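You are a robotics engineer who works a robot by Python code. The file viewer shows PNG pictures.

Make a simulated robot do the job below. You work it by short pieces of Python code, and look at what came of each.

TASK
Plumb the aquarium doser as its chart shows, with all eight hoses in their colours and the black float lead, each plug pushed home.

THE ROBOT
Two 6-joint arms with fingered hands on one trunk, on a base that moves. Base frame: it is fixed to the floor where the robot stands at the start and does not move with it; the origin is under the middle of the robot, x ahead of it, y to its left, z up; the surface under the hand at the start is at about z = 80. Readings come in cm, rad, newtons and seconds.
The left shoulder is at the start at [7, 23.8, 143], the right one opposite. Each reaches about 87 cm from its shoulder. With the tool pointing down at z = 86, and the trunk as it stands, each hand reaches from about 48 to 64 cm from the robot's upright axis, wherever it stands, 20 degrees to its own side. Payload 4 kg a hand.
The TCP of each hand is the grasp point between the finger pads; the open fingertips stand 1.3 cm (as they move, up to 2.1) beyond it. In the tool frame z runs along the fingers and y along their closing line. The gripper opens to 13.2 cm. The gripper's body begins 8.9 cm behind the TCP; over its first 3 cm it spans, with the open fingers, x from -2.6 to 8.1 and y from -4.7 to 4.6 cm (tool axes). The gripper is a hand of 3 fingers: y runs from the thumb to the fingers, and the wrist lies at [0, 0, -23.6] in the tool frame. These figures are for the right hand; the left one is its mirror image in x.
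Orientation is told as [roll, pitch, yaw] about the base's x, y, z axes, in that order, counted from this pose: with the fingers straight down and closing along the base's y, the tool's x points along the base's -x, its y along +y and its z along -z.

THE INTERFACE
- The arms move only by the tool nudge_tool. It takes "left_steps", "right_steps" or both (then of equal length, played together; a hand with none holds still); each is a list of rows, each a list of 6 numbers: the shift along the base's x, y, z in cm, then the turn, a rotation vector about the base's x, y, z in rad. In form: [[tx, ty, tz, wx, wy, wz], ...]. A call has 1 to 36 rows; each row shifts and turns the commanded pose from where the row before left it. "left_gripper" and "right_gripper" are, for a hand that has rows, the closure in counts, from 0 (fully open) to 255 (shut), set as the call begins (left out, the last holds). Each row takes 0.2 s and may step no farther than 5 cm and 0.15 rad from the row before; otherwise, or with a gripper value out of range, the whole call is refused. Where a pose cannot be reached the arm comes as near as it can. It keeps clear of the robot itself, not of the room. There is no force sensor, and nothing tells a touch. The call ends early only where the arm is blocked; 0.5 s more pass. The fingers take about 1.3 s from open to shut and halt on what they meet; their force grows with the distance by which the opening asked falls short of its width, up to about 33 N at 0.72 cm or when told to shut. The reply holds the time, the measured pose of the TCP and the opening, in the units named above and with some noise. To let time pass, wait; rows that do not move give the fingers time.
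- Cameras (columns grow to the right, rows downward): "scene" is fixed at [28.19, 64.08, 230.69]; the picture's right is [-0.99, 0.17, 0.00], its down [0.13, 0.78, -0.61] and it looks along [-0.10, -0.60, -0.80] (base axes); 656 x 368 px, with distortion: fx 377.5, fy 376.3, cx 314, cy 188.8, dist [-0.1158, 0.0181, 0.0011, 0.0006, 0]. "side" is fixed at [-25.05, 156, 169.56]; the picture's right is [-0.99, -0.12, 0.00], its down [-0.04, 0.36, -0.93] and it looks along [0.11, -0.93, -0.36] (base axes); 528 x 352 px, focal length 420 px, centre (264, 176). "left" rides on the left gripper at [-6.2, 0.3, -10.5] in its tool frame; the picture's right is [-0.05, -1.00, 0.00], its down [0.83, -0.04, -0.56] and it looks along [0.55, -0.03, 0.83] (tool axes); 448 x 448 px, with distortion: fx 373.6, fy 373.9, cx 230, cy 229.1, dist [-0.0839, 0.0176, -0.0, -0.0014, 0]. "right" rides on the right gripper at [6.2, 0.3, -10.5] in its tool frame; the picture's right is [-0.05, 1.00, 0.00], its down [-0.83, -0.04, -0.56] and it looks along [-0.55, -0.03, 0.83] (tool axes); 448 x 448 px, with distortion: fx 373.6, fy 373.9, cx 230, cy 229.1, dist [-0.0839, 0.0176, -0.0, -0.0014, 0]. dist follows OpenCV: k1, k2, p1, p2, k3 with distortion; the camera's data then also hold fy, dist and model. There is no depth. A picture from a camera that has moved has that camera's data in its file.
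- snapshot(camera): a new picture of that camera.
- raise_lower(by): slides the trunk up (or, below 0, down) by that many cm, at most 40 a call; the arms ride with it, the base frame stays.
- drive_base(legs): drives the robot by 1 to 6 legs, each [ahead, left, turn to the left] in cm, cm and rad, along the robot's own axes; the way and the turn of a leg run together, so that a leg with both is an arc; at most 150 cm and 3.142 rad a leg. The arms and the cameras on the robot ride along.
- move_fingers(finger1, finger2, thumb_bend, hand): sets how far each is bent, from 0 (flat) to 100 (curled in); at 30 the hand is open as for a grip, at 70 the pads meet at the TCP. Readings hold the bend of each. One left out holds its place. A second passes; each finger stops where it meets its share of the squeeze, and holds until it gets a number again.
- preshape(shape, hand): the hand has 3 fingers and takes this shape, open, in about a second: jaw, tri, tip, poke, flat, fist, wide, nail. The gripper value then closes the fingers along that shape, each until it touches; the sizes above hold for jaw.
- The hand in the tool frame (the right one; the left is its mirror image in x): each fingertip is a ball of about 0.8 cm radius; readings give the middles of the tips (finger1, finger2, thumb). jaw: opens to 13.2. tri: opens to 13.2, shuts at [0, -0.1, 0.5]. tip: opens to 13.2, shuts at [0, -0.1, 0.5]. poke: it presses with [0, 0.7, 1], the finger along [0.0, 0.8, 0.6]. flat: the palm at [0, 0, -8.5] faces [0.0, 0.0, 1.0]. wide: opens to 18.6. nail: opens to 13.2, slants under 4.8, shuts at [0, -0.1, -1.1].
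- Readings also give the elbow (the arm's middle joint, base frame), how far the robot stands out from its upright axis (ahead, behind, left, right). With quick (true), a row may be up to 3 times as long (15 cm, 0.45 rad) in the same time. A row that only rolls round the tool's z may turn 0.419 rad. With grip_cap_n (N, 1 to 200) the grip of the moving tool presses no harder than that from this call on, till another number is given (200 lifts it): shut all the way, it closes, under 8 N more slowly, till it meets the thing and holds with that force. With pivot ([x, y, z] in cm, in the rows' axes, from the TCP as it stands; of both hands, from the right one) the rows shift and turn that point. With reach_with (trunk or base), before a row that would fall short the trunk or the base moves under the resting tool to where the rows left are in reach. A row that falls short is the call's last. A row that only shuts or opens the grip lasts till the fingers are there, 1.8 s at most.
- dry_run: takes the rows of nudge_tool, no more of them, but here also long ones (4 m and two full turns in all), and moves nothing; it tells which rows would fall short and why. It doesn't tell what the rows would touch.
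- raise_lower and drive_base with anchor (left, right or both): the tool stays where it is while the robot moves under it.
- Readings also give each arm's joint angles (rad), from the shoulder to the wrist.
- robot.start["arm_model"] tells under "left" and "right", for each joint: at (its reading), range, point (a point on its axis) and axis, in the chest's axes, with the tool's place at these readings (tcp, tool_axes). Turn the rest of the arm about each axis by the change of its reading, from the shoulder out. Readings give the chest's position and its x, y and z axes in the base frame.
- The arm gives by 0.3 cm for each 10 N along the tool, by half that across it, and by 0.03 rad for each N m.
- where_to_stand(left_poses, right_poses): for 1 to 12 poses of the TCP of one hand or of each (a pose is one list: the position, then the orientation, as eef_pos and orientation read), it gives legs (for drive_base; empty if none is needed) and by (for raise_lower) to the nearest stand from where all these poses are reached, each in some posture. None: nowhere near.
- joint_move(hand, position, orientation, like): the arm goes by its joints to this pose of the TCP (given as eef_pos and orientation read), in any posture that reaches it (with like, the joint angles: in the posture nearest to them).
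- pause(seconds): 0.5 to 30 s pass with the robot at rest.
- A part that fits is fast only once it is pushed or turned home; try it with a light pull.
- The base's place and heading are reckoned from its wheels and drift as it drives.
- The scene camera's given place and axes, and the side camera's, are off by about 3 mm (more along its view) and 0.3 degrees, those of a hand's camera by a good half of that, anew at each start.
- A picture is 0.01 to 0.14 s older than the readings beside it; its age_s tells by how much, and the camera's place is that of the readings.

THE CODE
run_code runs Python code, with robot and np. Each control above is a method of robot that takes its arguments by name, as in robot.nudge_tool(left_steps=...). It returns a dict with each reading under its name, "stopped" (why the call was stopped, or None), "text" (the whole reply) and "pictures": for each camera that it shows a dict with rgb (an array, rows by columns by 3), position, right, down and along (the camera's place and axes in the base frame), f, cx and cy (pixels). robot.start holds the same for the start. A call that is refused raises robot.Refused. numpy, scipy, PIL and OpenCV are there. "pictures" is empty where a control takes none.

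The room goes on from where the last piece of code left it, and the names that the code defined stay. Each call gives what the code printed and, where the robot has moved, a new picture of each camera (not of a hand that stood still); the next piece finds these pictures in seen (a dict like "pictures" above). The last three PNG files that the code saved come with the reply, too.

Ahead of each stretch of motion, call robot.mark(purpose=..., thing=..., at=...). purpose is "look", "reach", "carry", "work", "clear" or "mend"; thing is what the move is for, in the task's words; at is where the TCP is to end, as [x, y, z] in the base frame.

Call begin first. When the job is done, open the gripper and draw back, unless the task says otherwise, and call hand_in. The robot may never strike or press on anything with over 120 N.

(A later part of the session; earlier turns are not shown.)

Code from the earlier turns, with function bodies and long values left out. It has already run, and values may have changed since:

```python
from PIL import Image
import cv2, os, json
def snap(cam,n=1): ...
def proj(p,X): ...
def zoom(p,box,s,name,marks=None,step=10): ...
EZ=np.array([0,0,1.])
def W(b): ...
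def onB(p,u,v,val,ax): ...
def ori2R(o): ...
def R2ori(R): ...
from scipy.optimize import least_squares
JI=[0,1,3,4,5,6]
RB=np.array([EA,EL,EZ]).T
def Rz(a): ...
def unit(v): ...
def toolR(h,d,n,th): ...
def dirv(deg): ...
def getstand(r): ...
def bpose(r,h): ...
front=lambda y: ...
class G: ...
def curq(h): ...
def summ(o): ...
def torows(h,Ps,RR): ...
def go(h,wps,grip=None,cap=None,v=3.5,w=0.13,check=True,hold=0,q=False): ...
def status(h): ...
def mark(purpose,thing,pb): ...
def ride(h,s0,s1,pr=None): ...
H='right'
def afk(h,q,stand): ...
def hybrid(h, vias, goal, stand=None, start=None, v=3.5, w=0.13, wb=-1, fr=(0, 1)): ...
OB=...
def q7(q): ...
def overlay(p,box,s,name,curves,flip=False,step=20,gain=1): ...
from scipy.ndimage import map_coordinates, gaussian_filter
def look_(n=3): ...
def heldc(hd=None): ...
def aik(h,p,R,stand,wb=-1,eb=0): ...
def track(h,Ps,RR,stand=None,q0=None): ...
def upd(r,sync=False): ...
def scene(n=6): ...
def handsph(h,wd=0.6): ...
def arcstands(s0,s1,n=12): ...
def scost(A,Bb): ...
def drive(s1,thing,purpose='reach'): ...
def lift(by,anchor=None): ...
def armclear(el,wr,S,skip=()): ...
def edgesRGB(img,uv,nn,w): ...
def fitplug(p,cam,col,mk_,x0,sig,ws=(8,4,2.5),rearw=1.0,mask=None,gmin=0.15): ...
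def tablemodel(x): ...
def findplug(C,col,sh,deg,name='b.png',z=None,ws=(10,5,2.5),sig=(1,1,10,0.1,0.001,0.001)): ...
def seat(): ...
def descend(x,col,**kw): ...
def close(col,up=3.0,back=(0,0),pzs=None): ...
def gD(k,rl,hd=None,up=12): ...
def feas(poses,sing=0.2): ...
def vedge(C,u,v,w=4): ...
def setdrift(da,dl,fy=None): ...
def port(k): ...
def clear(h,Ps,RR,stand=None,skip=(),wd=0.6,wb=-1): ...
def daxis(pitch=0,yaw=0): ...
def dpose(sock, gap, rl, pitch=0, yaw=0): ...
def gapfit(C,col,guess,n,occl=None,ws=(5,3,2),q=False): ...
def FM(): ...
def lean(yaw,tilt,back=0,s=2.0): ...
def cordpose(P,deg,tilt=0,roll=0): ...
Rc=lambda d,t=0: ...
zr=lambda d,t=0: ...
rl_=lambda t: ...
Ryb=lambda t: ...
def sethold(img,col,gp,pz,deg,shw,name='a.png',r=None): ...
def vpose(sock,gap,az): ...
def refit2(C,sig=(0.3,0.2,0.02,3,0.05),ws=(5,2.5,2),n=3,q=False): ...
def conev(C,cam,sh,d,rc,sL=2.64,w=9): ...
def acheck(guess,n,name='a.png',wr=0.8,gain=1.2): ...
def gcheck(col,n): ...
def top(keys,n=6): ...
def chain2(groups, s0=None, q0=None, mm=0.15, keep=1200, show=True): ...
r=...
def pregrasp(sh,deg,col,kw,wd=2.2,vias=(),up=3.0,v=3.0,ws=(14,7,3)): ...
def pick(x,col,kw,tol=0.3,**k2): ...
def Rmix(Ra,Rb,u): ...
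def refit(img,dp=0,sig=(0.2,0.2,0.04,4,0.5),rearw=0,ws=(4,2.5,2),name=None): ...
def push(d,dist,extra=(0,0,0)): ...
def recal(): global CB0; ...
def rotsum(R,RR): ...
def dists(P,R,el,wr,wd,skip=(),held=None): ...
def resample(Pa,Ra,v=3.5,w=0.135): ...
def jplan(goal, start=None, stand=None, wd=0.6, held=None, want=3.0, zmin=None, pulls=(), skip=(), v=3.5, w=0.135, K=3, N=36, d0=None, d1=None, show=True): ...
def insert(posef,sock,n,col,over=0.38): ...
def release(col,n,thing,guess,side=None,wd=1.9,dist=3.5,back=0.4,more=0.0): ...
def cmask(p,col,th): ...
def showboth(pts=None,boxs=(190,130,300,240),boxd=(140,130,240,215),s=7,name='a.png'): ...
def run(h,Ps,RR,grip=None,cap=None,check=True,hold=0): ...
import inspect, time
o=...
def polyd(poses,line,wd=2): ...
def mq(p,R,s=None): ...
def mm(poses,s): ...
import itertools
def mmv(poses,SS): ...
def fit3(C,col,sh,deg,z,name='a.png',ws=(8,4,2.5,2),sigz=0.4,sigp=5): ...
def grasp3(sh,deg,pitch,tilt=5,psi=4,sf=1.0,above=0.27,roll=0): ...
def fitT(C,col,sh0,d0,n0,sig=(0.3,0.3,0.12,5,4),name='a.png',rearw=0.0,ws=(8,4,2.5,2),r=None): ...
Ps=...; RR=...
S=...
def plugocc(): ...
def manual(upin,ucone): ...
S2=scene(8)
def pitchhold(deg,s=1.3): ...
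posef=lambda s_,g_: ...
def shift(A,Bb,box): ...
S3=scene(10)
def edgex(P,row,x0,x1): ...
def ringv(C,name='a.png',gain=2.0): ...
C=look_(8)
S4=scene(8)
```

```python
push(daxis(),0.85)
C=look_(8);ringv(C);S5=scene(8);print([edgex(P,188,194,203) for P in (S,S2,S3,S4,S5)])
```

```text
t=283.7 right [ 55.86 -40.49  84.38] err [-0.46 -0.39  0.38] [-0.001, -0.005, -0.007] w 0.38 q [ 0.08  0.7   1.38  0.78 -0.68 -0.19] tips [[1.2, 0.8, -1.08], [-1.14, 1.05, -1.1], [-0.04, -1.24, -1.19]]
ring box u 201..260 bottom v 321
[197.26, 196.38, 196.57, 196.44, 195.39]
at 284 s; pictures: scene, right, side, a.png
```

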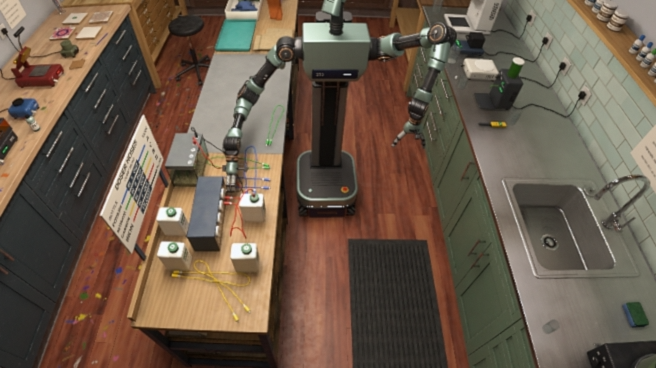

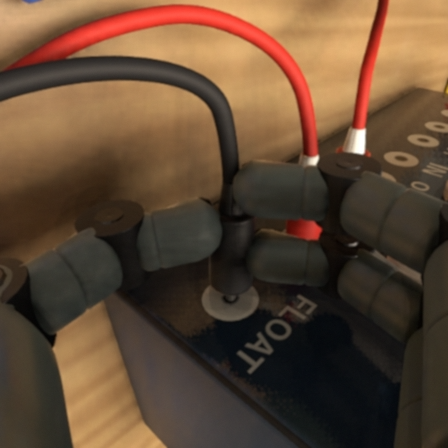

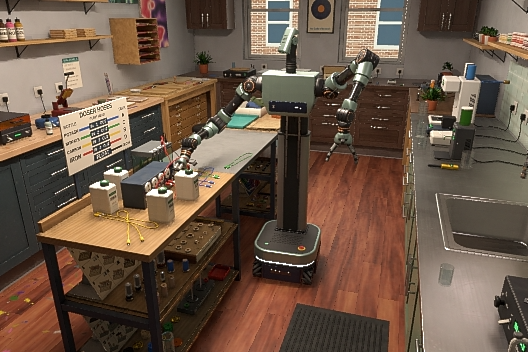

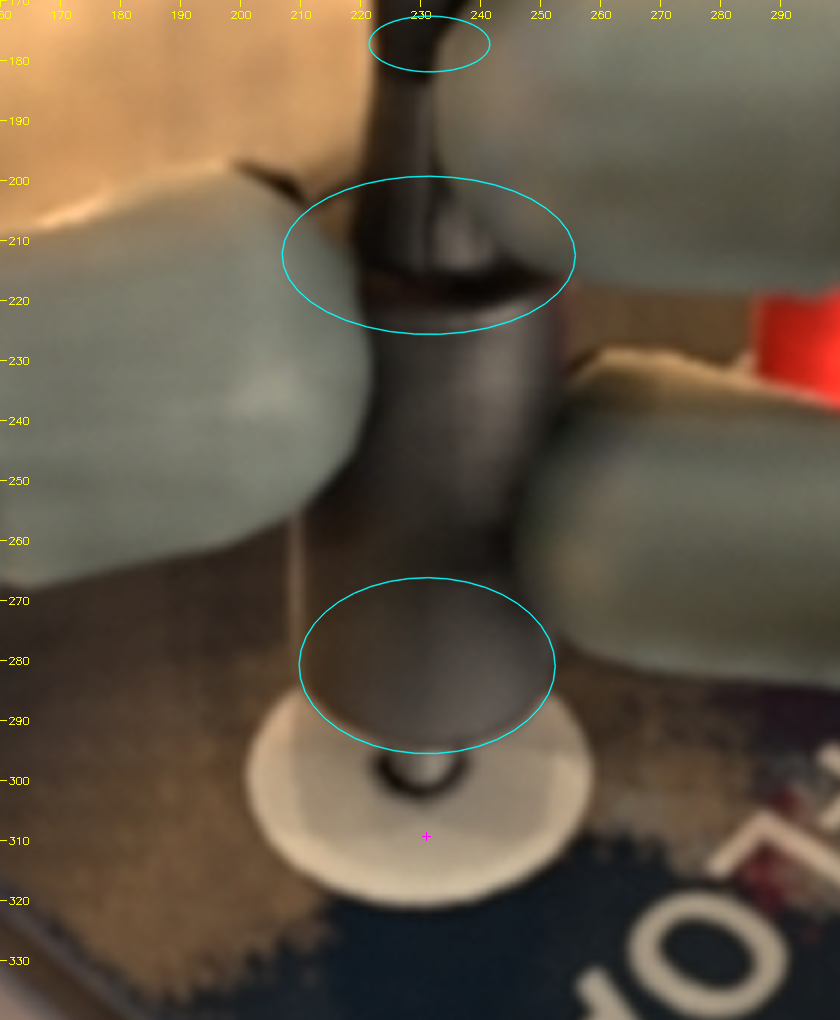

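```python
r1=onB(C,398,160,85.15,2);r2=onB(C,428,134,85.15,2);r0=onB(C,230,297.5,85.15,2);print(r0,r1,r2,(r2[0]-r0[0])/(r2[1]-r0[1]))
p,R=G.cmd[H];n_=R@G.hold['n'];d_=R@G.hold['d'];print(d_,n_)
mark('mend','black float lead into doser FLOAT',p)
pp=[lean(0,t_,back=b_,s=-1.0) for t_,b_ in ((1.0,0.1),(3,0.15),(5,0.15))]
run(H,np.array([a+n_*0.12 for a,b in pp]),np.array([b for a,b in pp]),hold=1);status(H)
C=look_(8);ringv(C);S6=scene(8);print([edgex(P,188,194,203) for P in (S,S2,S3,S4,S5,S6)])
```

```text
[ 59.15 -41.48  85.15] [ 58.77 -27.47  85.15] [ 58.55 -22.53  85.15] -0.031671103343272694
[ 1.  0. -0.] [-0.   -0.73  0.68]
t=284.6 right [ 56.09 -40.56  84.27] err [-0.21 -0.56  0.36] [-0.004, 0.002, -0.002] w 0.38 q [ 0.07  0.67  1.42  0.59 -0.7  -0.04] tips [[1.21, 0.86, -1.27], [-1.2, 1.04, -1.15], [-0.04, -1.24, -1.19]]
ring box u 202..259 bottom v 319
[197.26, 196.38, 196.57, 196.44, 195.39, 195.23]
at 285 s; pictures: scene, right, side, a.png
```

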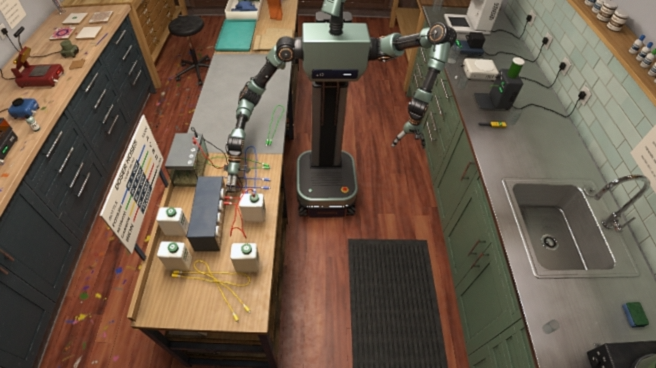

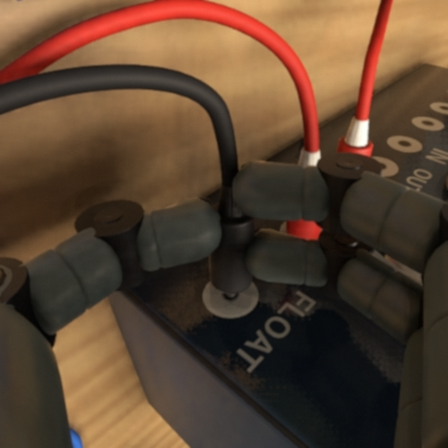

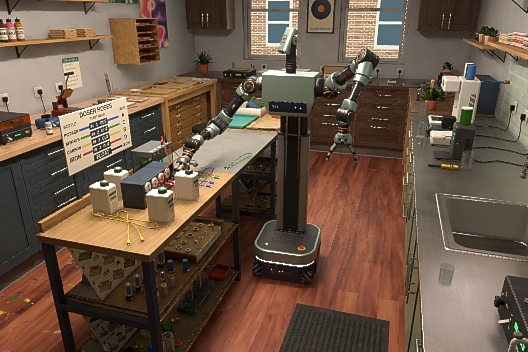

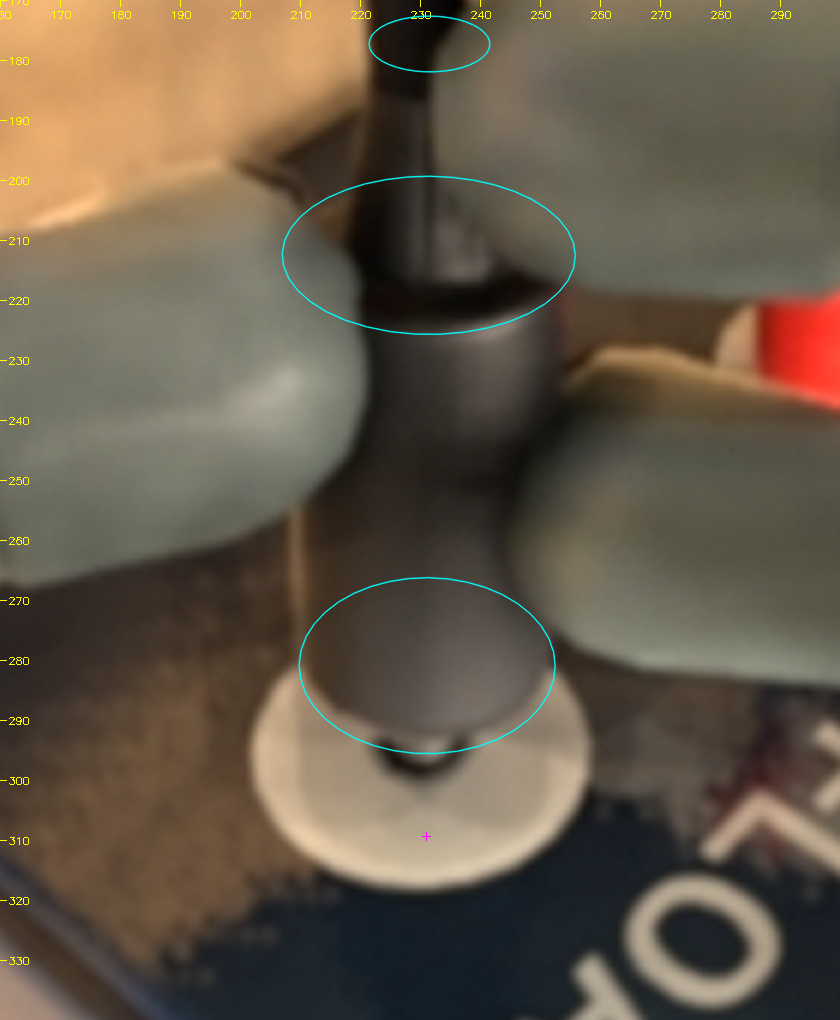

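```python
G.fy=0.032
p,R=G.cmd[H];Q=Rz(0.03);c=np.array([59.15,-41.48,85.15])-G.off
p2=c+Q@(p-c);R2=Q@R
run(H,np.array([p2+daxis()*0.15,p2+daxis()*0.4]),np.array([R2]*2),hold=1);status(H)
C=look_(8);ringv(C);S7=scene(8);print([edgex(P,188,194,203) for P in (S,S2,S3,S4,S5,S6,S7)])
Sd=snap('side',8);zoom(Sd,(140,130,230,210),10,'b.png')
```

```text
t=285.5 right [ 56.19 -40.59  84.35] err [-0.48 -0.52  0.44] [0.0, 0.002, -0.004] w 0.41 q [ 0.07  0.68  1.41  0.65 -0.68 -0.1 ] tips [[1.21, 0.86, -1.27], [-1.2, 1.04, -1.15], [-0.04, -1.24, -1.19]]
ring box u 201..259 bottom v 319
[197.26, 196.38, 196.57, 196.44, 195.39, 195.23, 194.99]
at 286 s; pictures: scene, side, a.png, b.png
```

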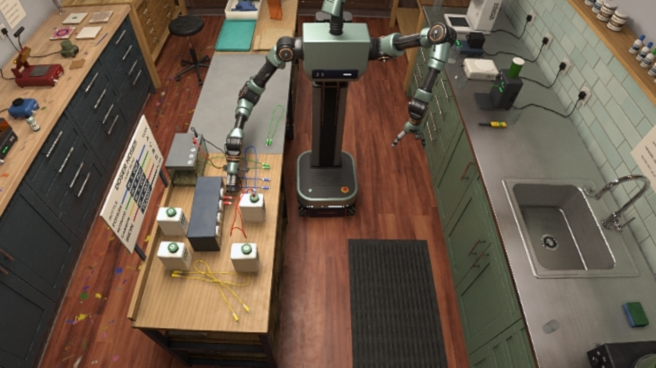

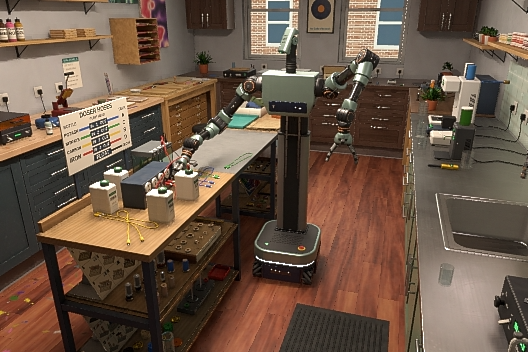

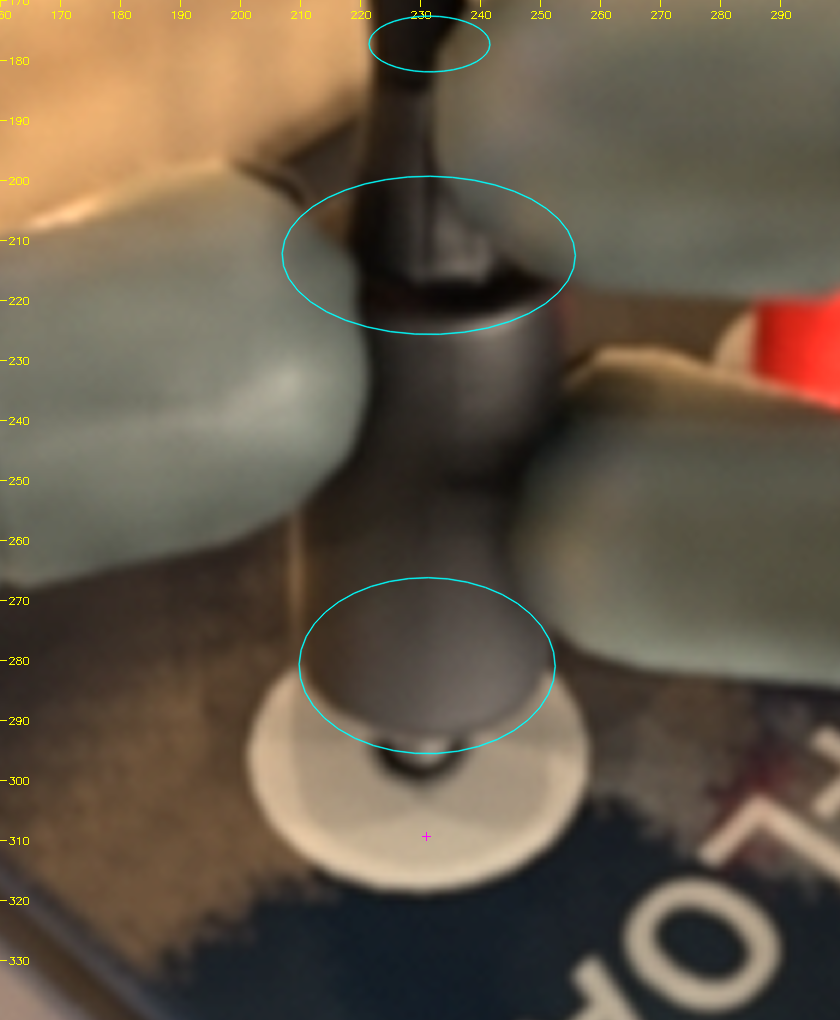

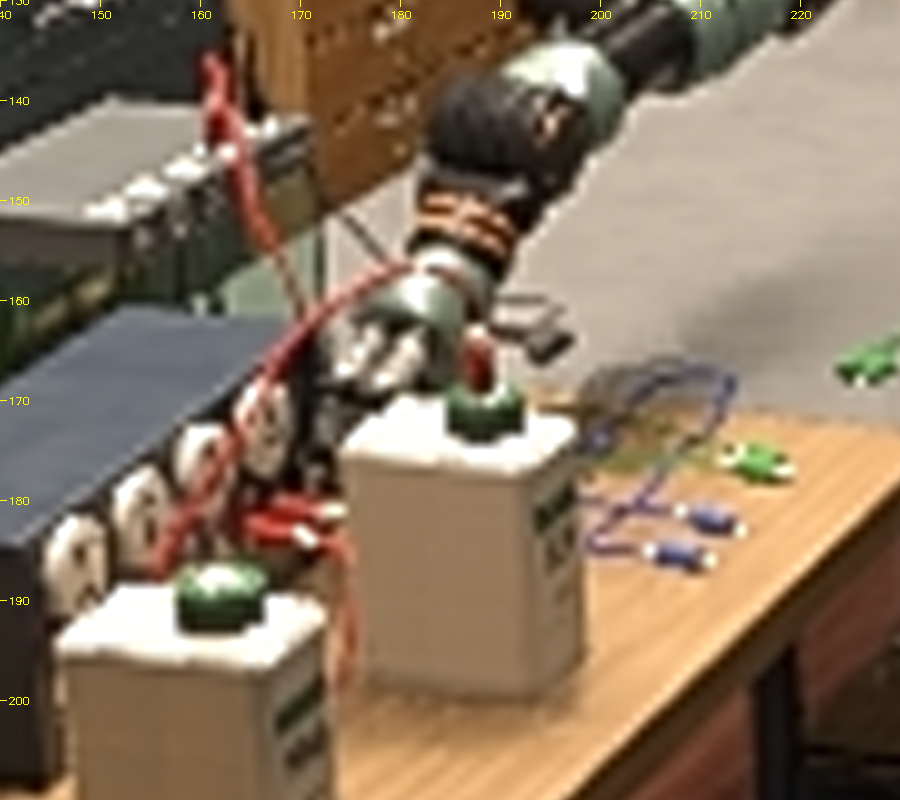

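```python
p,R=G.cmd[H];n_=unit([0,-0.73,0.68])
pp=[lean(0,t_,back=b_,s=-1.0) for t_,b_ in ((-1,0.05),(-2,0.05),(-3,0.05))]
run(H,np.array([a+n_*k_ for (a,b),k_ in zip(pp,(0.15,0.28,0.35))]),np.array([b for a,b in pp]),hold=1);status(H)
C=look_(8);ringv(C);S8=scene(8);print([edgex(P,188,194,203) for P in (S,S7,S8)])
```

```text
t=286.7 right [ 56.49 -40.68  84.4 ] err [-0.05 -0.25  0.15] [-0.005, 0.003, -0.001] w 0.36 q [ 0.06  0.72  1.4   0.78 -0.68 -0.18] tips [[1.18, 0.86, -1.15], [-1.2, 1.04, -1.15], [-0.04, -1.24, -1.19]]
ring box u 202..259 bottom v 316
[197.26, 194.99, 194.9]
at 287 s; pictures: scene, side, a.png
```

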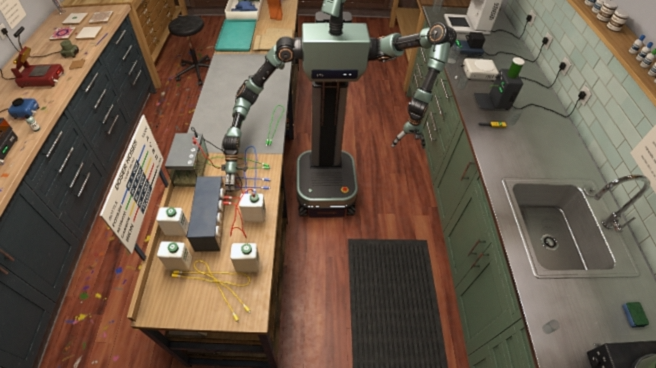

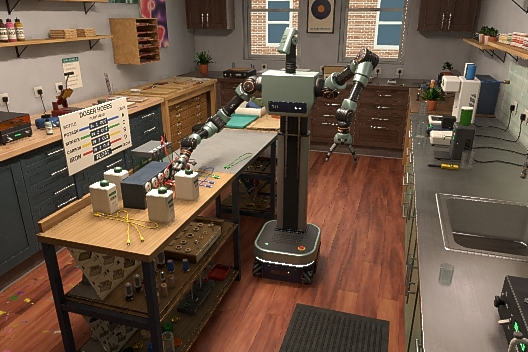

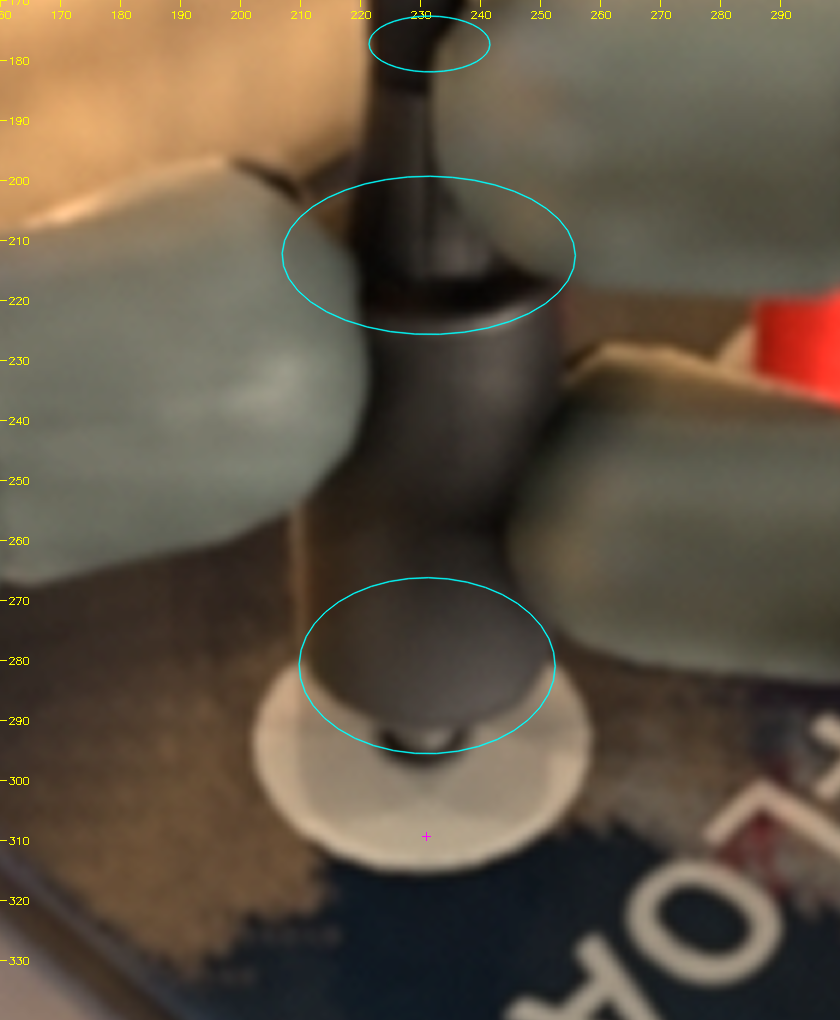

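```python
mark('work','black float lead into doser FLOAT',G.cmd[H][0]+[0.8,0,0])
push(daxis(),0.5)
C=look_(8);ringv(C);S9=scene(8);print([edgex(P,188,194,203) for P in (S,S7,S8,S9)])
```

```text
t=287.3 right [ 56.74 -40.87  84.4 ] err [-0.3  -0.45  0.15] [-0.006, 0.003, -0.003] w 0.36 q [ 0.06  0.73  1.38  0.8  -0.67 -0.2 ] tips [[1.18, 0.86, -1.15], [-1.2, 1.04, -1.15], [-0.04, -1.24, -1.19]]
ring box u 202..259 bottom v 315
[197.26, 194.99, 194.9, 194.65]
at 287 s; pictures: scene, right, side, a.png
```

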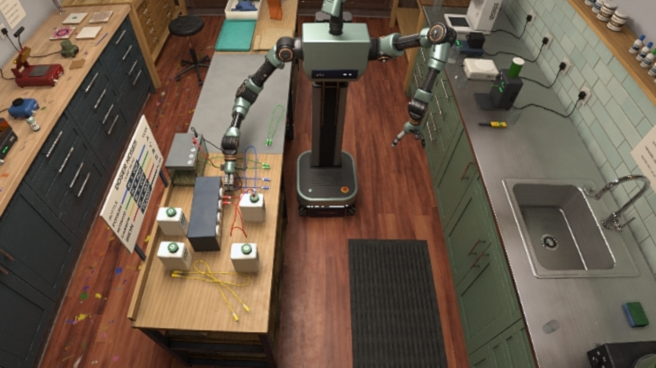

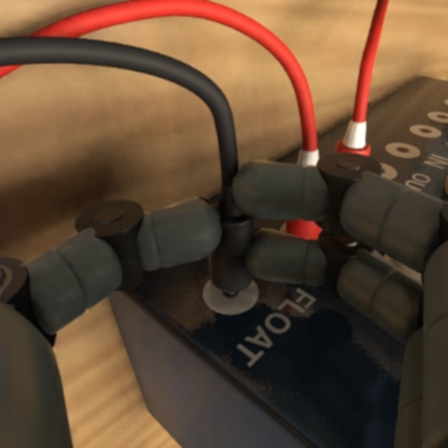

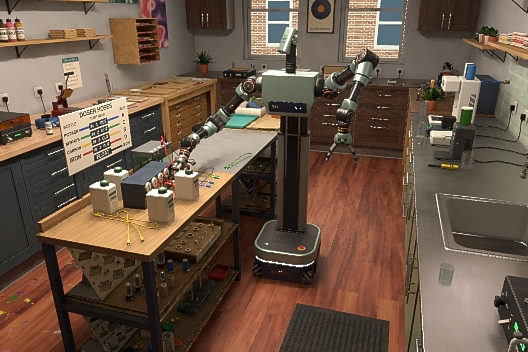

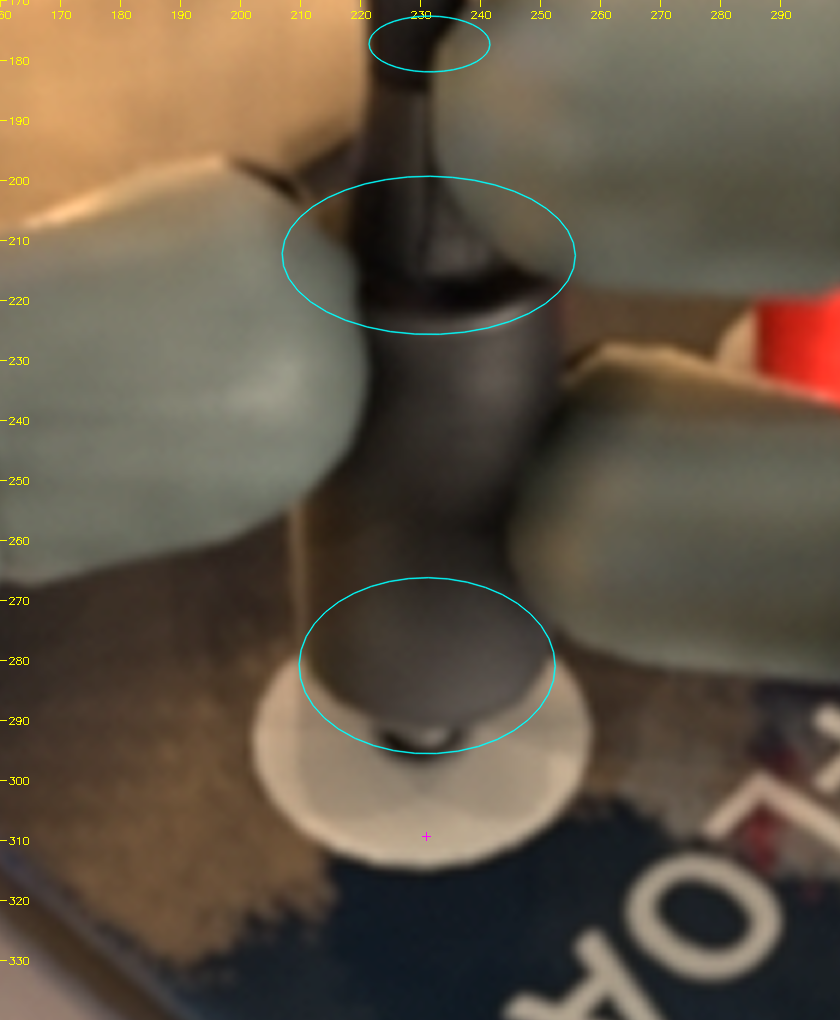

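```python
P0=robot.start['pictures']['scene']
for row in (188,205,225):
    xc=int(round(np.interp(row,[177,236],[200,187])));print(row,[edgex(P,row,xc-5,xc+6) for P in (P0,S,S9)])
print(G.cmd['left'],curq('left'))
```

```text
188 [197.3, 197.26, 193.95]
205 [193.25, 193.26, 191.2]
225 [188.54, 188.52, 188.31]
(array([-30.53, -59.2 ,  97.78]), array([[ 0.01, -1.  , -0.01],
       [-1.  , -0.01,  0.02],
       [-0.02,  0.01, -1.  ]])) [-0.65  2.47  2.09 -1.16  0.56 -0.94]
at 287 s; pictures: none, as the robot has not moved
```

```python
s0=getstand(G.r)
skc=np.array([59.55,-41.7,85.2])
G.off=np.array([0.1,-0.3,0.22]);G.fy=0.046
pitchhold(-5.5);seat()
Rp=[dpose(skc,g_,-45) for g_ in (-1.4,2.5)]
SS=np.array(list(itertools.product(np.arange(-2,12.1,2),np.arange(-86,-40,3.),[s0[2],s0[2]+5,s0[2]+10],np.arange(0.1,1.25,0.1))));SS=SS[SS[:,0]+front(SS[:,3])<31.5]
MR=mmv(Rp,SS)
for p,R in Rp:
    q,m,el,wr=aik(H,p,R,SS,-1);MR=np.minimum(MR,np.minimum(np.abs(q[:,4])-0.15,(armclear(el,np.broadcast_to(wr,el.shape),SS,skip=('pD','rD'))-1)*0.1))
res=[]
for az in (-10,10,30):
  for tl in (20,35,50):
    RL=toolR('left',dirv(az),EZ,np.radians(tl));pl=np.array([64,-35,94.8])-RL@[0,0,0.5]
    for wb in (1,-1):
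        ML=np.full(len(SS),9.)
        for dz in (-1,6):
            q,m,el,wr=aik('left',pl+[0,0,dz],RL,SS,wb,1);ML=np.minimum(ML,np.minimum(m,np.abs(q[:,4])-0.15))
        M=np.minimum(ML,MR);k=np.where(M>0.15)[0]
        if len(k): c=scost(s0,SS[k])[0];j=k[c.argmin()];res.append((float(c.min()),az,tl,wb,SS[j].round(2).tolist(),round(float(ML[j]),2),round(float(MR[j]),2),q[j].round(2).tolist(),el[j].round(0).tolist()))
for r_ in sorted(res): print(r_)
print(aik('left',*G.cmd['left'],s0,1,1)[0],aik('left',*G.cmd['left'],s0,-1,1)[0])
```

```text
tips s [3.12 0.77 1.81] above [-0.42 -0.13 -0.23] yaw 2.9 tilt 6.9
[-0.58  2.38  2.17 -1.3   0.62 -0.84] [-0.58  2.38  2.17  1.84 -0.62  2.3 ]
at 287 s; pictures: none, as the robot has not moved
```

```python
print((MR>0.15).sum(),len(SS));k=MR>0.15;print(SS[k].min(0),SS[k].max(0))
res=[]
for az in (-30,-10,10,30):
  for tl in (20,35,50,65):
    RL=toolR('left',dirv(az),EZ,np.radians(tl));pl=np.array([63.5,-33,94.8])-RL@[0,0,0.5]
    for eb in (0,1):
      for wb in (1,-1):
        ML=np.full(len(SS),9.)
        for dz in (-1,6):
            q,m,el,wr=aik('left',pl+[0,0,dz],RL,SS,wb,eb);ML=np.minimum(ML,np.minimum(m,np.abs(q[:,4])-0.1))
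        M=np.minimum(ML,MR);k=np.where(M>0.12)[0]
        if len(k): c=scost(s0,SS[k])[0];j=k[c.argmin()];res.append((round(float(c.min())),az,tl,eb,wb,SS[j].round(2).tolist(),round(float(ML[j]),2),round(float(MR[j]),2),q[j].round(2).tolist(),el[j].round(0).tolist()))
for r_ in sorted(res)[:25]: print(r_)
```

```text
1123 2016
[ -2.   -86.   128.84   0.1 ] [  6.   -41.   138.84   1.2 ]
(58, 10, 65, 0, -1, [0.0, -86.0, 128.84, 0.7], 0.12, 0.15, [0.77, -0.26, 0.99, 0.35, -0.72, -2.16], [15.0, -53.0, 108.0])
(60, -10, 50, 0, -1, [2.0, -80.0, 128.84, 0.7], 0.15, 0.17, [0.87, -0.26, 0.97, 0.41, -1.18, -2.33], [18.0, -46.0, 111.0])
(60, -10, 50, 0, 1, [2.0, -80.0, 128.84, 0.7], 0.13, 0.17, [0.87, -0.26, 0.97, -2.73, 1.18, 0.81], [18.0, -46.0, 111.0])
(60, -10, 65, 0, -1, [2.0, -80.0, 128.84, 0.7], 0.19, 0.17, [0.73, -0.22, 1.07, 0.68, -0.99, -2.51], [16.0, -46.0, 107.0])
(60, -10, 65, 0, 1, [2.0, -80.0, 128.84, 0.7], 0.19, 0.17, [0.73, -0.22, 1.07, -2.46, 0.99, 0.63], [16.0, -46.0, 107.0])
(67, -30, 50, 0, -1, [2.0, -74.0, 128.84, 0.6], 0.21, 0.15, [0.86, -0.16, 1.02, 0.63, -1.38, -2.57], [20.0, -39.0, 110.0])
(67, -30, 50, 0, 1, [2.0, -74.0, 128.84, 0.6], 0.21, 0.15, [0.86, -0.16, 1.02, -2.51, 1.38, 0.58], [20.0, -39.0, 110.0])
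(67, -30, 65, 0, 1, [2.0, -74.0, 128.84, 0.6], 0.19, 0.15, [0.76, -0.1, 1.04, -2.21, 1.23, 0.43], [18.0, -38.0, 107.0])
(69, -30, 35, 0, -1, [2.0, -71.0, 128.84, 0.6], 0.12, 0.2, [0.96, -0.28, 0.95, 0.31, -1.52, -2.45], [23.0, -38.0, 113.0])
(69, -30, 65, 0, -1, [2.0, -71.0, 128.84, 0.6], 0.14, 0.2, [0.7, -0.15, 1.14, 0.86, -1.24, -2.67], [17.0, -38.0, 106.0])
(72, -10, 35, 0, -1, [0.0, -71.0, 128.84, 0.5], 0.13, 0.12, [0.82, -0.27, 1.21, 0.11, -1.49, -2.08], [22.0, -41.0, 110.0])
(79, 10, 50, 0, -1, [0.0, -80.0, 133.84, 0.6], 0.13, 0.14, [0.7, -0.28, 1.12, 0.06, -0.98, -1.93], [17.0, -50.0, 112.0])
(80, -30, 20, 0, -1, [-2.0, -65.0, 128.84, 0.4], 0.13, 0.15, [1.06, -0.24, 0.87, 0.11, -1.66, -2.28], [26.0, -36.0, 116.0])
(98, -10, 20, 0, -1, [0.0, -68.0, 138.84, 0.4], 0.14, 0.14, [0.82, -0.23, 0.98, -0.01, -1.48, -2.01], [25.0, -39.0, 119.0])
at 287 s; pictures: none, as the robot has not moved
```

```python
def lclear(p,R,el,wr,wd=0.3,skip=('doser','heads','table')):
    L=handsph('left',wd).copy();L[:,0]*=-1;el=np.atleast_2d(el);wr=np.broadcast_to(wr,el.shape)
    Cc=np.concatenate([np.broadcast_to(p+L[:,:3]@R.T,(len(el),len(L),3)),np.stack([wr+(el-wr)*u for u in(.2,.4,.6,.8,1)],1)],1);r=np.r_[L[:,3],4.5,4.5,5,5.5,6.5]
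    ks=[k for k in OB if k not in skip];lo=np.array([OB[k][0] for k in ks]);hi=np.array([OB[k][1] for k in ks])
    d=np.maximum(lo-Cc[:,:,None],Cc[:,:,None]-hi);D=(np.linalg.norm(np.maximum(d,0),axis=-1)-r[None,:,None]).min(1);return D.min(1),[ks[i] for i in D.argmin(1)]
SS=np.array(list(itertools.product(np.arange(-2,10.1,1),np.arange(-84,-55,2.),[s0[2],s0[2]+4],np.arange(0.3,0.9,0.05))));SS=SS[SS[:,0]+front(SS[:,3])<31.8]
res=[]
for rl in (-45,):
  Rp=[dpose(skc,g_,rl) for g_ in (-1.4,2.5)];MR=mmv(Rp,SS)
  for p,R in Rp:
    q,m,el,wr=aik(H,p,R,SS,-1);MR=np.minimum(MR,np.minimum(np.abs(q[:,4])-0.1,(armclear(el,np.broadcast_to(wr,el.shape),SS,skip=('pD','rD'))-1)*0.1))
  qr=q
  for az in (-45,-30,-15,0):
   for tl in (25,35,45):
    RL=toolR('left',dirv(az),EZ,np.radians(tl))@Rz(np.pi);pl=np.array([62.5,-32,94.8])-RL@[0,0,0.5];ML=np.full(len(SS),9.)
    for dz in (5,-1):
        q,m,el,wr=aik('left',pl+[0,0,dz],RL,SS,-1,0);ML=np.minimum(ML,m)
    cl,kn=lclear(pl,RL,el,wr);M=np.minimum(np.minimum(ML,MR),cl*0.1+0.03)
    for hh in (0,4):
        k=np.where(np.abs(SS[:,2]-s0[2]-hh)<0.1)[0];j=k[M[k].argmax()];res.append((-round(float(M[j]),2),az,tl,SS[j].round(2).tolist(),round(float(ML[j]),2),round(float(MR[j]),2),round(float(cl[j]),1),kn[j],q[j].round(2).tolist(),qr[j].round(2).tolist()))
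for r_ in sorted(res)[:12]: print(r_)
```

```text
(-0.22, -45, 35, [-2.0, -62.0, 132.84, 0.4], 0.22, 0.23, 1.9, 'pI', [0.83, -0.15, 0.86, 0.43, -1.39, 0.47], [0.25, -0.17, 1.36, 0.54, -1.2, -1.31])
(-0.21, -30, 35, [-2.0, -66.0, 132.84, 0.45], 0.21, 0.21, 1.9, 'pI', [0.8, -0.18, 0.91, 0.34, -1.3, 0.68], [0.28, -0.19, 1.31, 0.51, -1.15, -1.27])
(-0.2, -45, 25, [-2.0, -58.0, 132.84, 0.3], 0.21, 0.2, 2.7, 'pI', [0.78, -0.18, 1.02, 0.23, -1.54, 0.61], [0.26, -0.2, 1.33, 0.54, -1.25, -1.39])
(-0.19, -45, 25, [-2.0, -60.0, 128.84, 0.35], 0.19, 0.19, 1.8, 'pI', [0.87, -0.2, 0.98, 0.23, -1.59, 0.6], [0.26, -0.21, 1.47, 0.5, -1.33, -1.28])
(-0.19, -30, 35, [-2.0, -68.0, 128.84, 0.5], 0.19, 0.21, 1.6, 'pI', [0.9, -0.21, 0.85, 0.34, -1.35, 0.67], [0.29, -0.19, 1.44, 0.46, -1.23, -1.16])
(-0.18, -30, 25, [-2.0, -64.0, 132.84, 0.4], 0.18, 0.19, 3.4, 'pI', [0.84, -0.21, 0.89, 0.17, -1.42, 0.78], [0.28, -0.21, 1.3, 0.5, -1.17, -1.31])
(-0.18, -15, 35, [-2.0, -68.0, 132.84, 0.45], 0.18, 0.18, 1.5, 'pI', [0.72, -0.21, 1.04, 0.19, -1.25, 0.94], [0.32, -0.22, 1.25, 0.47, -1.12, -1.27])
(-0.17, -45, 35, [2.0, -68.0, 128.84, 0.55], 0.17, 0.2, 1.4, 'pI', [0.92, -0.2, 0.81, 0.44, -1.48, 0.4], [0.15, -0.21, 1.62, 0.43, -1.25, -1.13])
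(-0.17, -30, 25, [-2.0, -64.0, 128.84, 0.4], 0.17, 0.17, 2.0, 'pI', [0.87, -0.22, 0.98, 0.16, -1.52, 0.81], [0.28, -0.23, 1.43, 0.46, -1.28, -1.24])
(-0.16, -15, 25, [-2.0, -66.0, 132.84, 0.4], 0.17, 0.16, 3.1, 'pI', [0.79, -0.22, 0.98, 0.06, -1.39, 1.03], [0.32, -0.24, 1.25, 0.47, -1.14, -1.31])
(-0.15, -15, 25, [-2.0, -68.0, 128.84, 0.45], 0.15, 0.16, 2.6, 'pI', [0.89, -0.24, 0.93, 0.07, -1.44, 1.02], [0.32, -0.25, 1.38, 0.43, -1.23, -1.2])
(-0.15, -15, 35, [-1.0, -74.0, 128.84, 0.55], 0.19, 0.15, 1.6, 'pI', [0.89, -0.2, 0.86, 0.25, -1.27, 0.87], [0.34, -0.25, 1.34, 0.38, -1.16, -1.12])
at 287 s; pictures: none, as the robot has not moved
```

```python
s1=np.array([-1.0,-68.5,s0[2],0.52])
park=dpose(skc+[0,0,1.0],2.6,-45)
for s_ in arcstands(s0,s1,8):
    q,m,el,wr=aik(H,park[0],park[1],s_,-1);print(np.round(s_,2),'front %.1f'%(s_[0]+front(s_[3])),np.round(q,2),round(float(m),2),np.round(el),round(float(armclear(el[None],wr[None],s_[None],skip=('pD','rD'))[0]),1))
RL=toolR('left',dirv(-30),EZ,np.radians(35))@Rz(np.pi);PL=np.array([62.5,-32,94.8])-RL@[0,0,0.5]
RLr=toolR('left',dirv(-15),EZ,np.radians(55))@Rz(np.pi);PLr=np.array([41,-33,113.])
q,m,el,wr=aik('left',PLr,RLr,s1,-1,0);print(q,m,el,wr);qL=q
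Lr0=ride('left',s1,s0,(PLr,RLr));print(Lr0[0],[np.round(ride('left',s0,s_,Lr0)[0]).tolist() for s_ in arcstands(s0,s1,6)])
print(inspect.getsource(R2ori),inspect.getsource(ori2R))
```

```text
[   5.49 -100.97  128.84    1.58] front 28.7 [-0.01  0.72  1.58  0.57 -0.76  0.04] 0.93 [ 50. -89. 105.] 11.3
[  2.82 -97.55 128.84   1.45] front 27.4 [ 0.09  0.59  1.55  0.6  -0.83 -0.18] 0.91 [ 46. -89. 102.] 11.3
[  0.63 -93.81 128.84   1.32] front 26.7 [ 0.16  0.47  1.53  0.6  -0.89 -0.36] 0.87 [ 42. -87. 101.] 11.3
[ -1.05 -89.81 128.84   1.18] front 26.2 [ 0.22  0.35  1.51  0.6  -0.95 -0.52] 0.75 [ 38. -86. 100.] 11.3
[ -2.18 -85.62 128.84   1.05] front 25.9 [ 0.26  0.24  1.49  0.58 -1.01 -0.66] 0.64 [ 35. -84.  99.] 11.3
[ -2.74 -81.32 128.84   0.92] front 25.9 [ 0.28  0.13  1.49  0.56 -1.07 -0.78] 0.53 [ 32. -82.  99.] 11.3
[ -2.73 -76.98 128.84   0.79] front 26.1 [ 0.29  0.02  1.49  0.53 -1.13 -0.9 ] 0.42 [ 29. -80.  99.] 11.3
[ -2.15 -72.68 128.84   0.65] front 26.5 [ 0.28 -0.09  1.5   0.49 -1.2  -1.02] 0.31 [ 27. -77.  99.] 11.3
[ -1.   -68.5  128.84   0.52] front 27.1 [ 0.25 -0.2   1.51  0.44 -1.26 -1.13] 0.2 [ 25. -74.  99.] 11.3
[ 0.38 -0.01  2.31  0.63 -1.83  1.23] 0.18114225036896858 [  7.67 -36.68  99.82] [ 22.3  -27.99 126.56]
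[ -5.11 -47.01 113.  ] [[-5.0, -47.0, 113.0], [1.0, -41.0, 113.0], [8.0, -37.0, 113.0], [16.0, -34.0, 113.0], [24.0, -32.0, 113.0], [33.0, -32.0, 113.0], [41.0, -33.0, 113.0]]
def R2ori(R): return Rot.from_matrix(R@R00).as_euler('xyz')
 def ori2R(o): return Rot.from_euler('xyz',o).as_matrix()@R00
at 287 s; pictures: none, as the robot has not moved
```

```python
mark('mend','black float lead (doser slides, needs steadying)',park[0])
p,R=G.cmd[H];d=daxis()
go(H,[(p-d*0.6,R),(p-d*1.5,R),park],v=0.8,w=0.06)
RLr=toolR('left',dirv(-25),EZ,np.radians(45))@Rz(np.pi);PLr=np.array([52,-32,111.])
qL,m,el,wr=aik('left',PLr,RLr,s1,-1,0);Lr0=ride('left',s1,s0,(PLr,RLr));print(qL,m,Lr0[0])
mark('reach','doser, to steady it with the left hand',Lr0[0])
r=robot.joint_move(hand='left',position=[float(v) for v in W(Lr0[0])],orientation=[float(v) for v in R2ori(RB@Lr0[1])],like=[float(v) for v in np.r_[qL[:2],0,qL[2:]]])
upd(r);G.cmd['left']=bpose(r,'left');print(r['t'],G.cmd['left'][0],curq('left'))
C=look_(4);ringv(C)
```

```text
t=289.0 right [ 53.83 -40.95  85.21] err [ 0.18 -0.35  0.17] [-0.002, 0.002, -0.004] w 0.34 q [ 0.05  0.67  1.52  0.56 -0.79 -0.02] tips [[1.18, 0.86, -1.15], [-1.18, 1.08, -1.1], [-0.04, -1.24, -1.19]]
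[ 0.69 -0.16  1.75  0.48 -1.85  0.95] 0.15462763744674168 [ -0.64 -36.91 111.  ]
Traceback (most recent call last):
  File "code224", line 7, in <module>
    r=robot.joint_move(hand='left',position=[float(v) for v in W(Lr0[0])],orientation=[float(v) for v in R2ori(RB@Lr0[1])],like=[float(v) for v in np.r_[qL[:2],0,qL[2:]]])
Refused: it found no way there; nothing moved
at 289 s; pictures: scene, right, side
```

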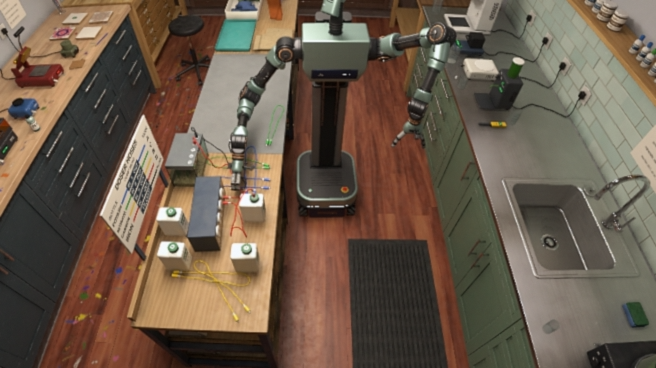

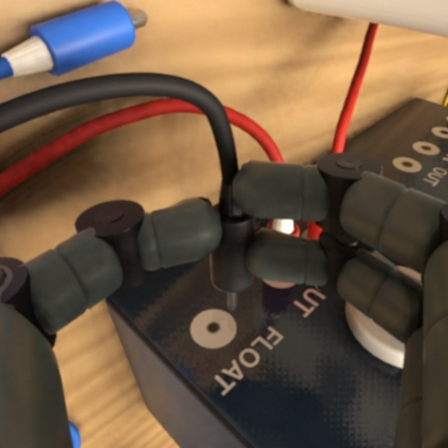

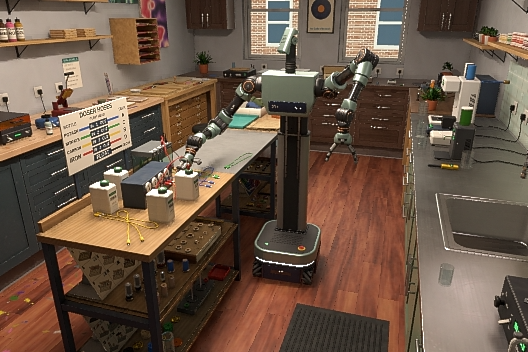

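```python
qa=curq('left');s0=getstand(G.r)
def stray(qa,qb):
    Q=qa+np.linspace(0,1,31)[:,None]*(qb-qa);P,R,el,wr=afk('left',Q,s0);u=unit(P[-1]-P[0]);D=P-P[0];t=np.clip(D@u,0,np.linalg.norm(P[-1]-P[0]))
    return round(float(np.linalg.norm(D-t[:,None]*u,axis=1).max()),1),round(float(min(P[0,2],P[-1,2])-P[:,2].min()),1),P
a,b,P=stray(qa,qL);print(a,b,np.round(P[::3]).tolist(),G.cmd['left'][0])
for qb in ([0.3,0.2,1.9,0.3,-1.3,0.8],[0.2,0.6,2.0,0.0,-1.0,0.6],[0.1,0.9,2.0,-0.3,-0.6,0.4],[0.3,0.4,1.9,-0.5,-1.2,0.6],[0.69,-0.16,1.75,-0.5,-1.85,0.95],[0.55,-0.1,1.6,0.3,-1.3,0.9]):
    a,b,P=stray(qa,np.array(qb));print(qb,a,b,np.round(P[::6]).tolist())
```

```text
36.3 0.0 [[-31.0, -58.0, 97.0], [-27.0, -50.0, 102.0], [-28.0, -42.0, 110.0], [-34.0, -37.0, 118.0], [-42.0, -36.0, 122.0], [-49.0, -36.0, 121.0], [-50.0, -36.0, 115.0], [-45.0, -35.0, 108.0], [-33.0, -33.0, 104.0], [-17.0, -33.0, 105.0], [-1.0, -37.0, 111.0]] [-30.53 -59.2   97.78]
[0.3, 0.2, 1.9, 0.3, -1.3, 0.8] 25.6 0.0 [[-31.0, -58.0, 97.0], [-27.0, -46.0, 105.0], [-34.0, -38.0, 115.0], [-43.0, -37.0, 115.0], [-41.0, -36.0, 105.0], [-21.0, -35.0, 100.0]]
[0.2, 0.6, 2.0, 0.0, -1.0, 0.6] 10.2 0.0 [[-31.0, -58.0, 97.0], [-26.0, -48.0, 104.0], [-29.0, -40.0, 114.0], [-37.0, -37.0, 120.0], [-43.0, -37.0, 118.0], [-39.0, -35.0, 110.0]]
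[0.1, 0.9, 2.0, -0.3, -0.6, 0.4] 9.9 0.0 [[-31.0, -58.0, 97.0], [-27.0, -50.0, 102.0], [-27.0, -43.0, 110.0], [-31.0, -38.0, 118.0], [-38.0, -37.0, 122.0], [-41.0, -35.0, 121.0]]
[0.3, 0.4, 1.9, -0.5, -1.2, 0.6] 13.4 0.0 [[-31.0, -58.0, 97.0], [-27.0, -46.0, 105.0], [-32.0, -39.0, 117.0], [-42.0, -37.0, 123.0], [-49.0, -38.0, 120.0], [-44.0, -37.0, 111.0]]
[0.69, -0.16, 1.75, -0.5, -1.85, 0.95] 34.7 0.0 [[-31.0, -58.0, 97.0], [-29.0, -42.0, 110.0], [-40.0, -36.0, 126.0], [-53.0, -39.0, 125.0], [-48.0, -38.0, 113.0], [-22.0, -35.0, 108.0]]
[0.55, -0.1, 1.6, 0.3, -1.3, 0.9] 33.0 0.0 [[-31.0, -58.0, 97.0], [-29.0, -44.0, 107.0], [-40.0, -36.0, 118.0], [-49.0, -35.0, 114.0], [-38.0, -31.0, 101.0], [-7.0, -28.0, 103.0]]
at 289 s; pictures: none, as the robot has not moved
```

```python
qb=np.array([0.25,0.6,2.0,0.1,-1.05,0.6]);print(stray(qa,qb)[:2]);p,R,_,_=afk('left',qb,s0)
r=robot.joint_move(hand='left',position=[float(v) for v in W(p)],orientation=[float(v) for v in R2ori(RB@R)],like=[float(v) for v in np.r_[qb[:2],0,qb[2:]]])
upd(r);G.cmd['left']=bpose(r,'left');print(r['t'],G.cmd['left'][0],curq('left'))
Ps,RR=hybrid('left',[],Lr0,v=4.3)
o=track('left',Ps,RR);print(summ(o))
if np.abs(curq('left')-qb).max()<0.2 and min(x[1] for x in o)>0.08:
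    run('left',Ps,RR,grip=245);status('left')
```

```text
(10.5, 0.0)
Traceback (most recent call last):
  File "code226", line 2, in <module>
    r=robot.joint_move(hand='left',position=[float(v) for v in W(p)],orientation=[float(v) for v in R2ori(RB@R)],like=[float(v) for v in np.r_[qb[:2],0,qb[2:]]])
Refused: it found no way there; nothing moved
at 289 s; pictures: scene, side
```

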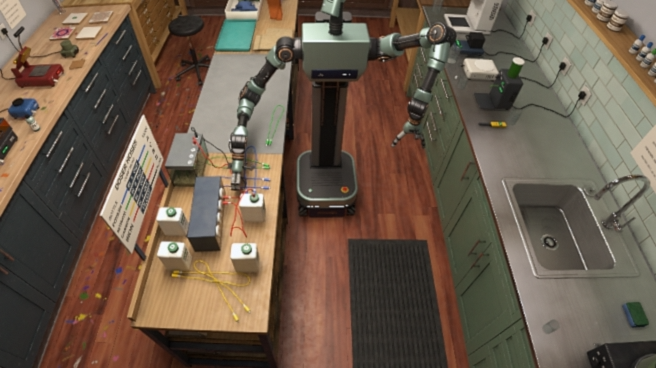

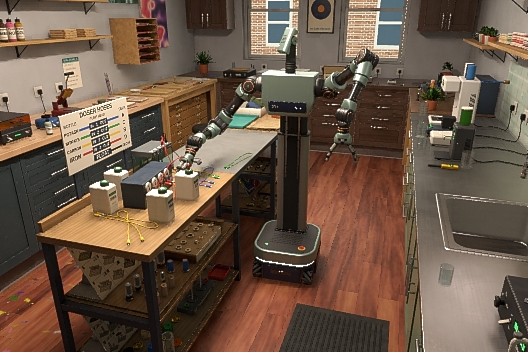

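```python
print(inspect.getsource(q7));print(JI)
print(robot.start['arm_model']['left'])
t=np.linspace(0,1,81)[:,None];Q=qa+t*(qb-qa);P,Rr,_,_=afk('left',Q,s0);P=P+(G.cmd['left'][0]-P[0])*(1-t)
Ps,RR=resample(P,Rr,3.5,0.13);print(len(Ps))
r=robot.dry_run(left_steps=torows('left',Ps,RR));print(r['text'] if isinstance(r,dict) else r)
```

```text
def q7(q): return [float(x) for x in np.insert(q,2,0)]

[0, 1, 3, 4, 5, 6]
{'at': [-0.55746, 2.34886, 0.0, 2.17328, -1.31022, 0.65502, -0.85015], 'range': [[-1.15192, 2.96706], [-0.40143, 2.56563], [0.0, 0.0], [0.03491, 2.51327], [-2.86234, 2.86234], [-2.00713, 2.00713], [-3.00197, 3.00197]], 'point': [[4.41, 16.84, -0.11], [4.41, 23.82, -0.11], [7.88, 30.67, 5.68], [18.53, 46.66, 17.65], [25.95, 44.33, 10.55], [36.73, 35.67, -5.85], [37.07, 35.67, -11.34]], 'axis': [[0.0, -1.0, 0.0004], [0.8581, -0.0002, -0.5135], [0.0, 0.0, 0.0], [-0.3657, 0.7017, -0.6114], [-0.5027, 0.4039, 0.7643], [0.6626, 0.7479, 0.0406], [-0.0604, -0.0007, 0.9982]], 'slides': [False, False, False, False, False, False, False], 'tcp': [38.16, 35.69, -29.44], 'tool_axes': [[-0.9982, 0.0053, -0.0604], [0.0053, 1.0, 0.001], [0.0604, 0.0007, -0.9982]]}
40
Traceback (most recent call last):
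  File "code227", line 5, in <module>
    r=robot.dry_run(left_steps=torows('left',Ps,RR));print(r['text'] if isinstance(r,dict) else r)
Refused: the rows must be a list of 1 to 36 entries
at 289 s; pictures: none, as the robot has not moved
```

```python
Ps,RR=resample(P,Rr,4.0,0.147);print(len(Ps),rotsum(Rr[0],RR))
rows=torows('left',Ps,RR)
r=robot.dry_run(left_steps=rows[:36]);print(r)
print(summ(track('left',Ps,RR)))
```

```text
35 284
{'stopped': None, 'text': 'left hand would fall short: row 30, 31, 32, 33, 34 (row 30: joint 4 at its end (1 is at the shoulder); short by 1.1 cm and 0.14 rad; another posture of the arm reaches the last pose; with reach_with the robot looks for a place from which the rows are in reach)\nleft fingertips at the last pose, as now bent (base frame): [[-42.5, -24.6, 118.3], [-44.9, -25.0, 118.2], [-42.3, -29.6, 104.2]]', 'left hand would fall short': 'row 30, 31, 32, 33, 34 (row 30: joint 4 at its end (1 is at the shoulder); short by 1.1 cm and 0.14 rad; another posture of the arm reaches the last pose; with reach_with the robot looks for a place from which the rows are in reach)', 'left fingertips at the last pose, as now bent (base frame)': [[-42.5, -24.6, 118.3], [-44.9, -25.0, 118.2], [-42.3, -29.6, 104.2]], 'pictures': {}}
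rows 35 minmargin -1.00@11 maxstep 0.71 endq [ 0.25  0.6   2.   -3.04  1.05  3.74] elbowz 104
at 289 s; pictures: scene, side
```

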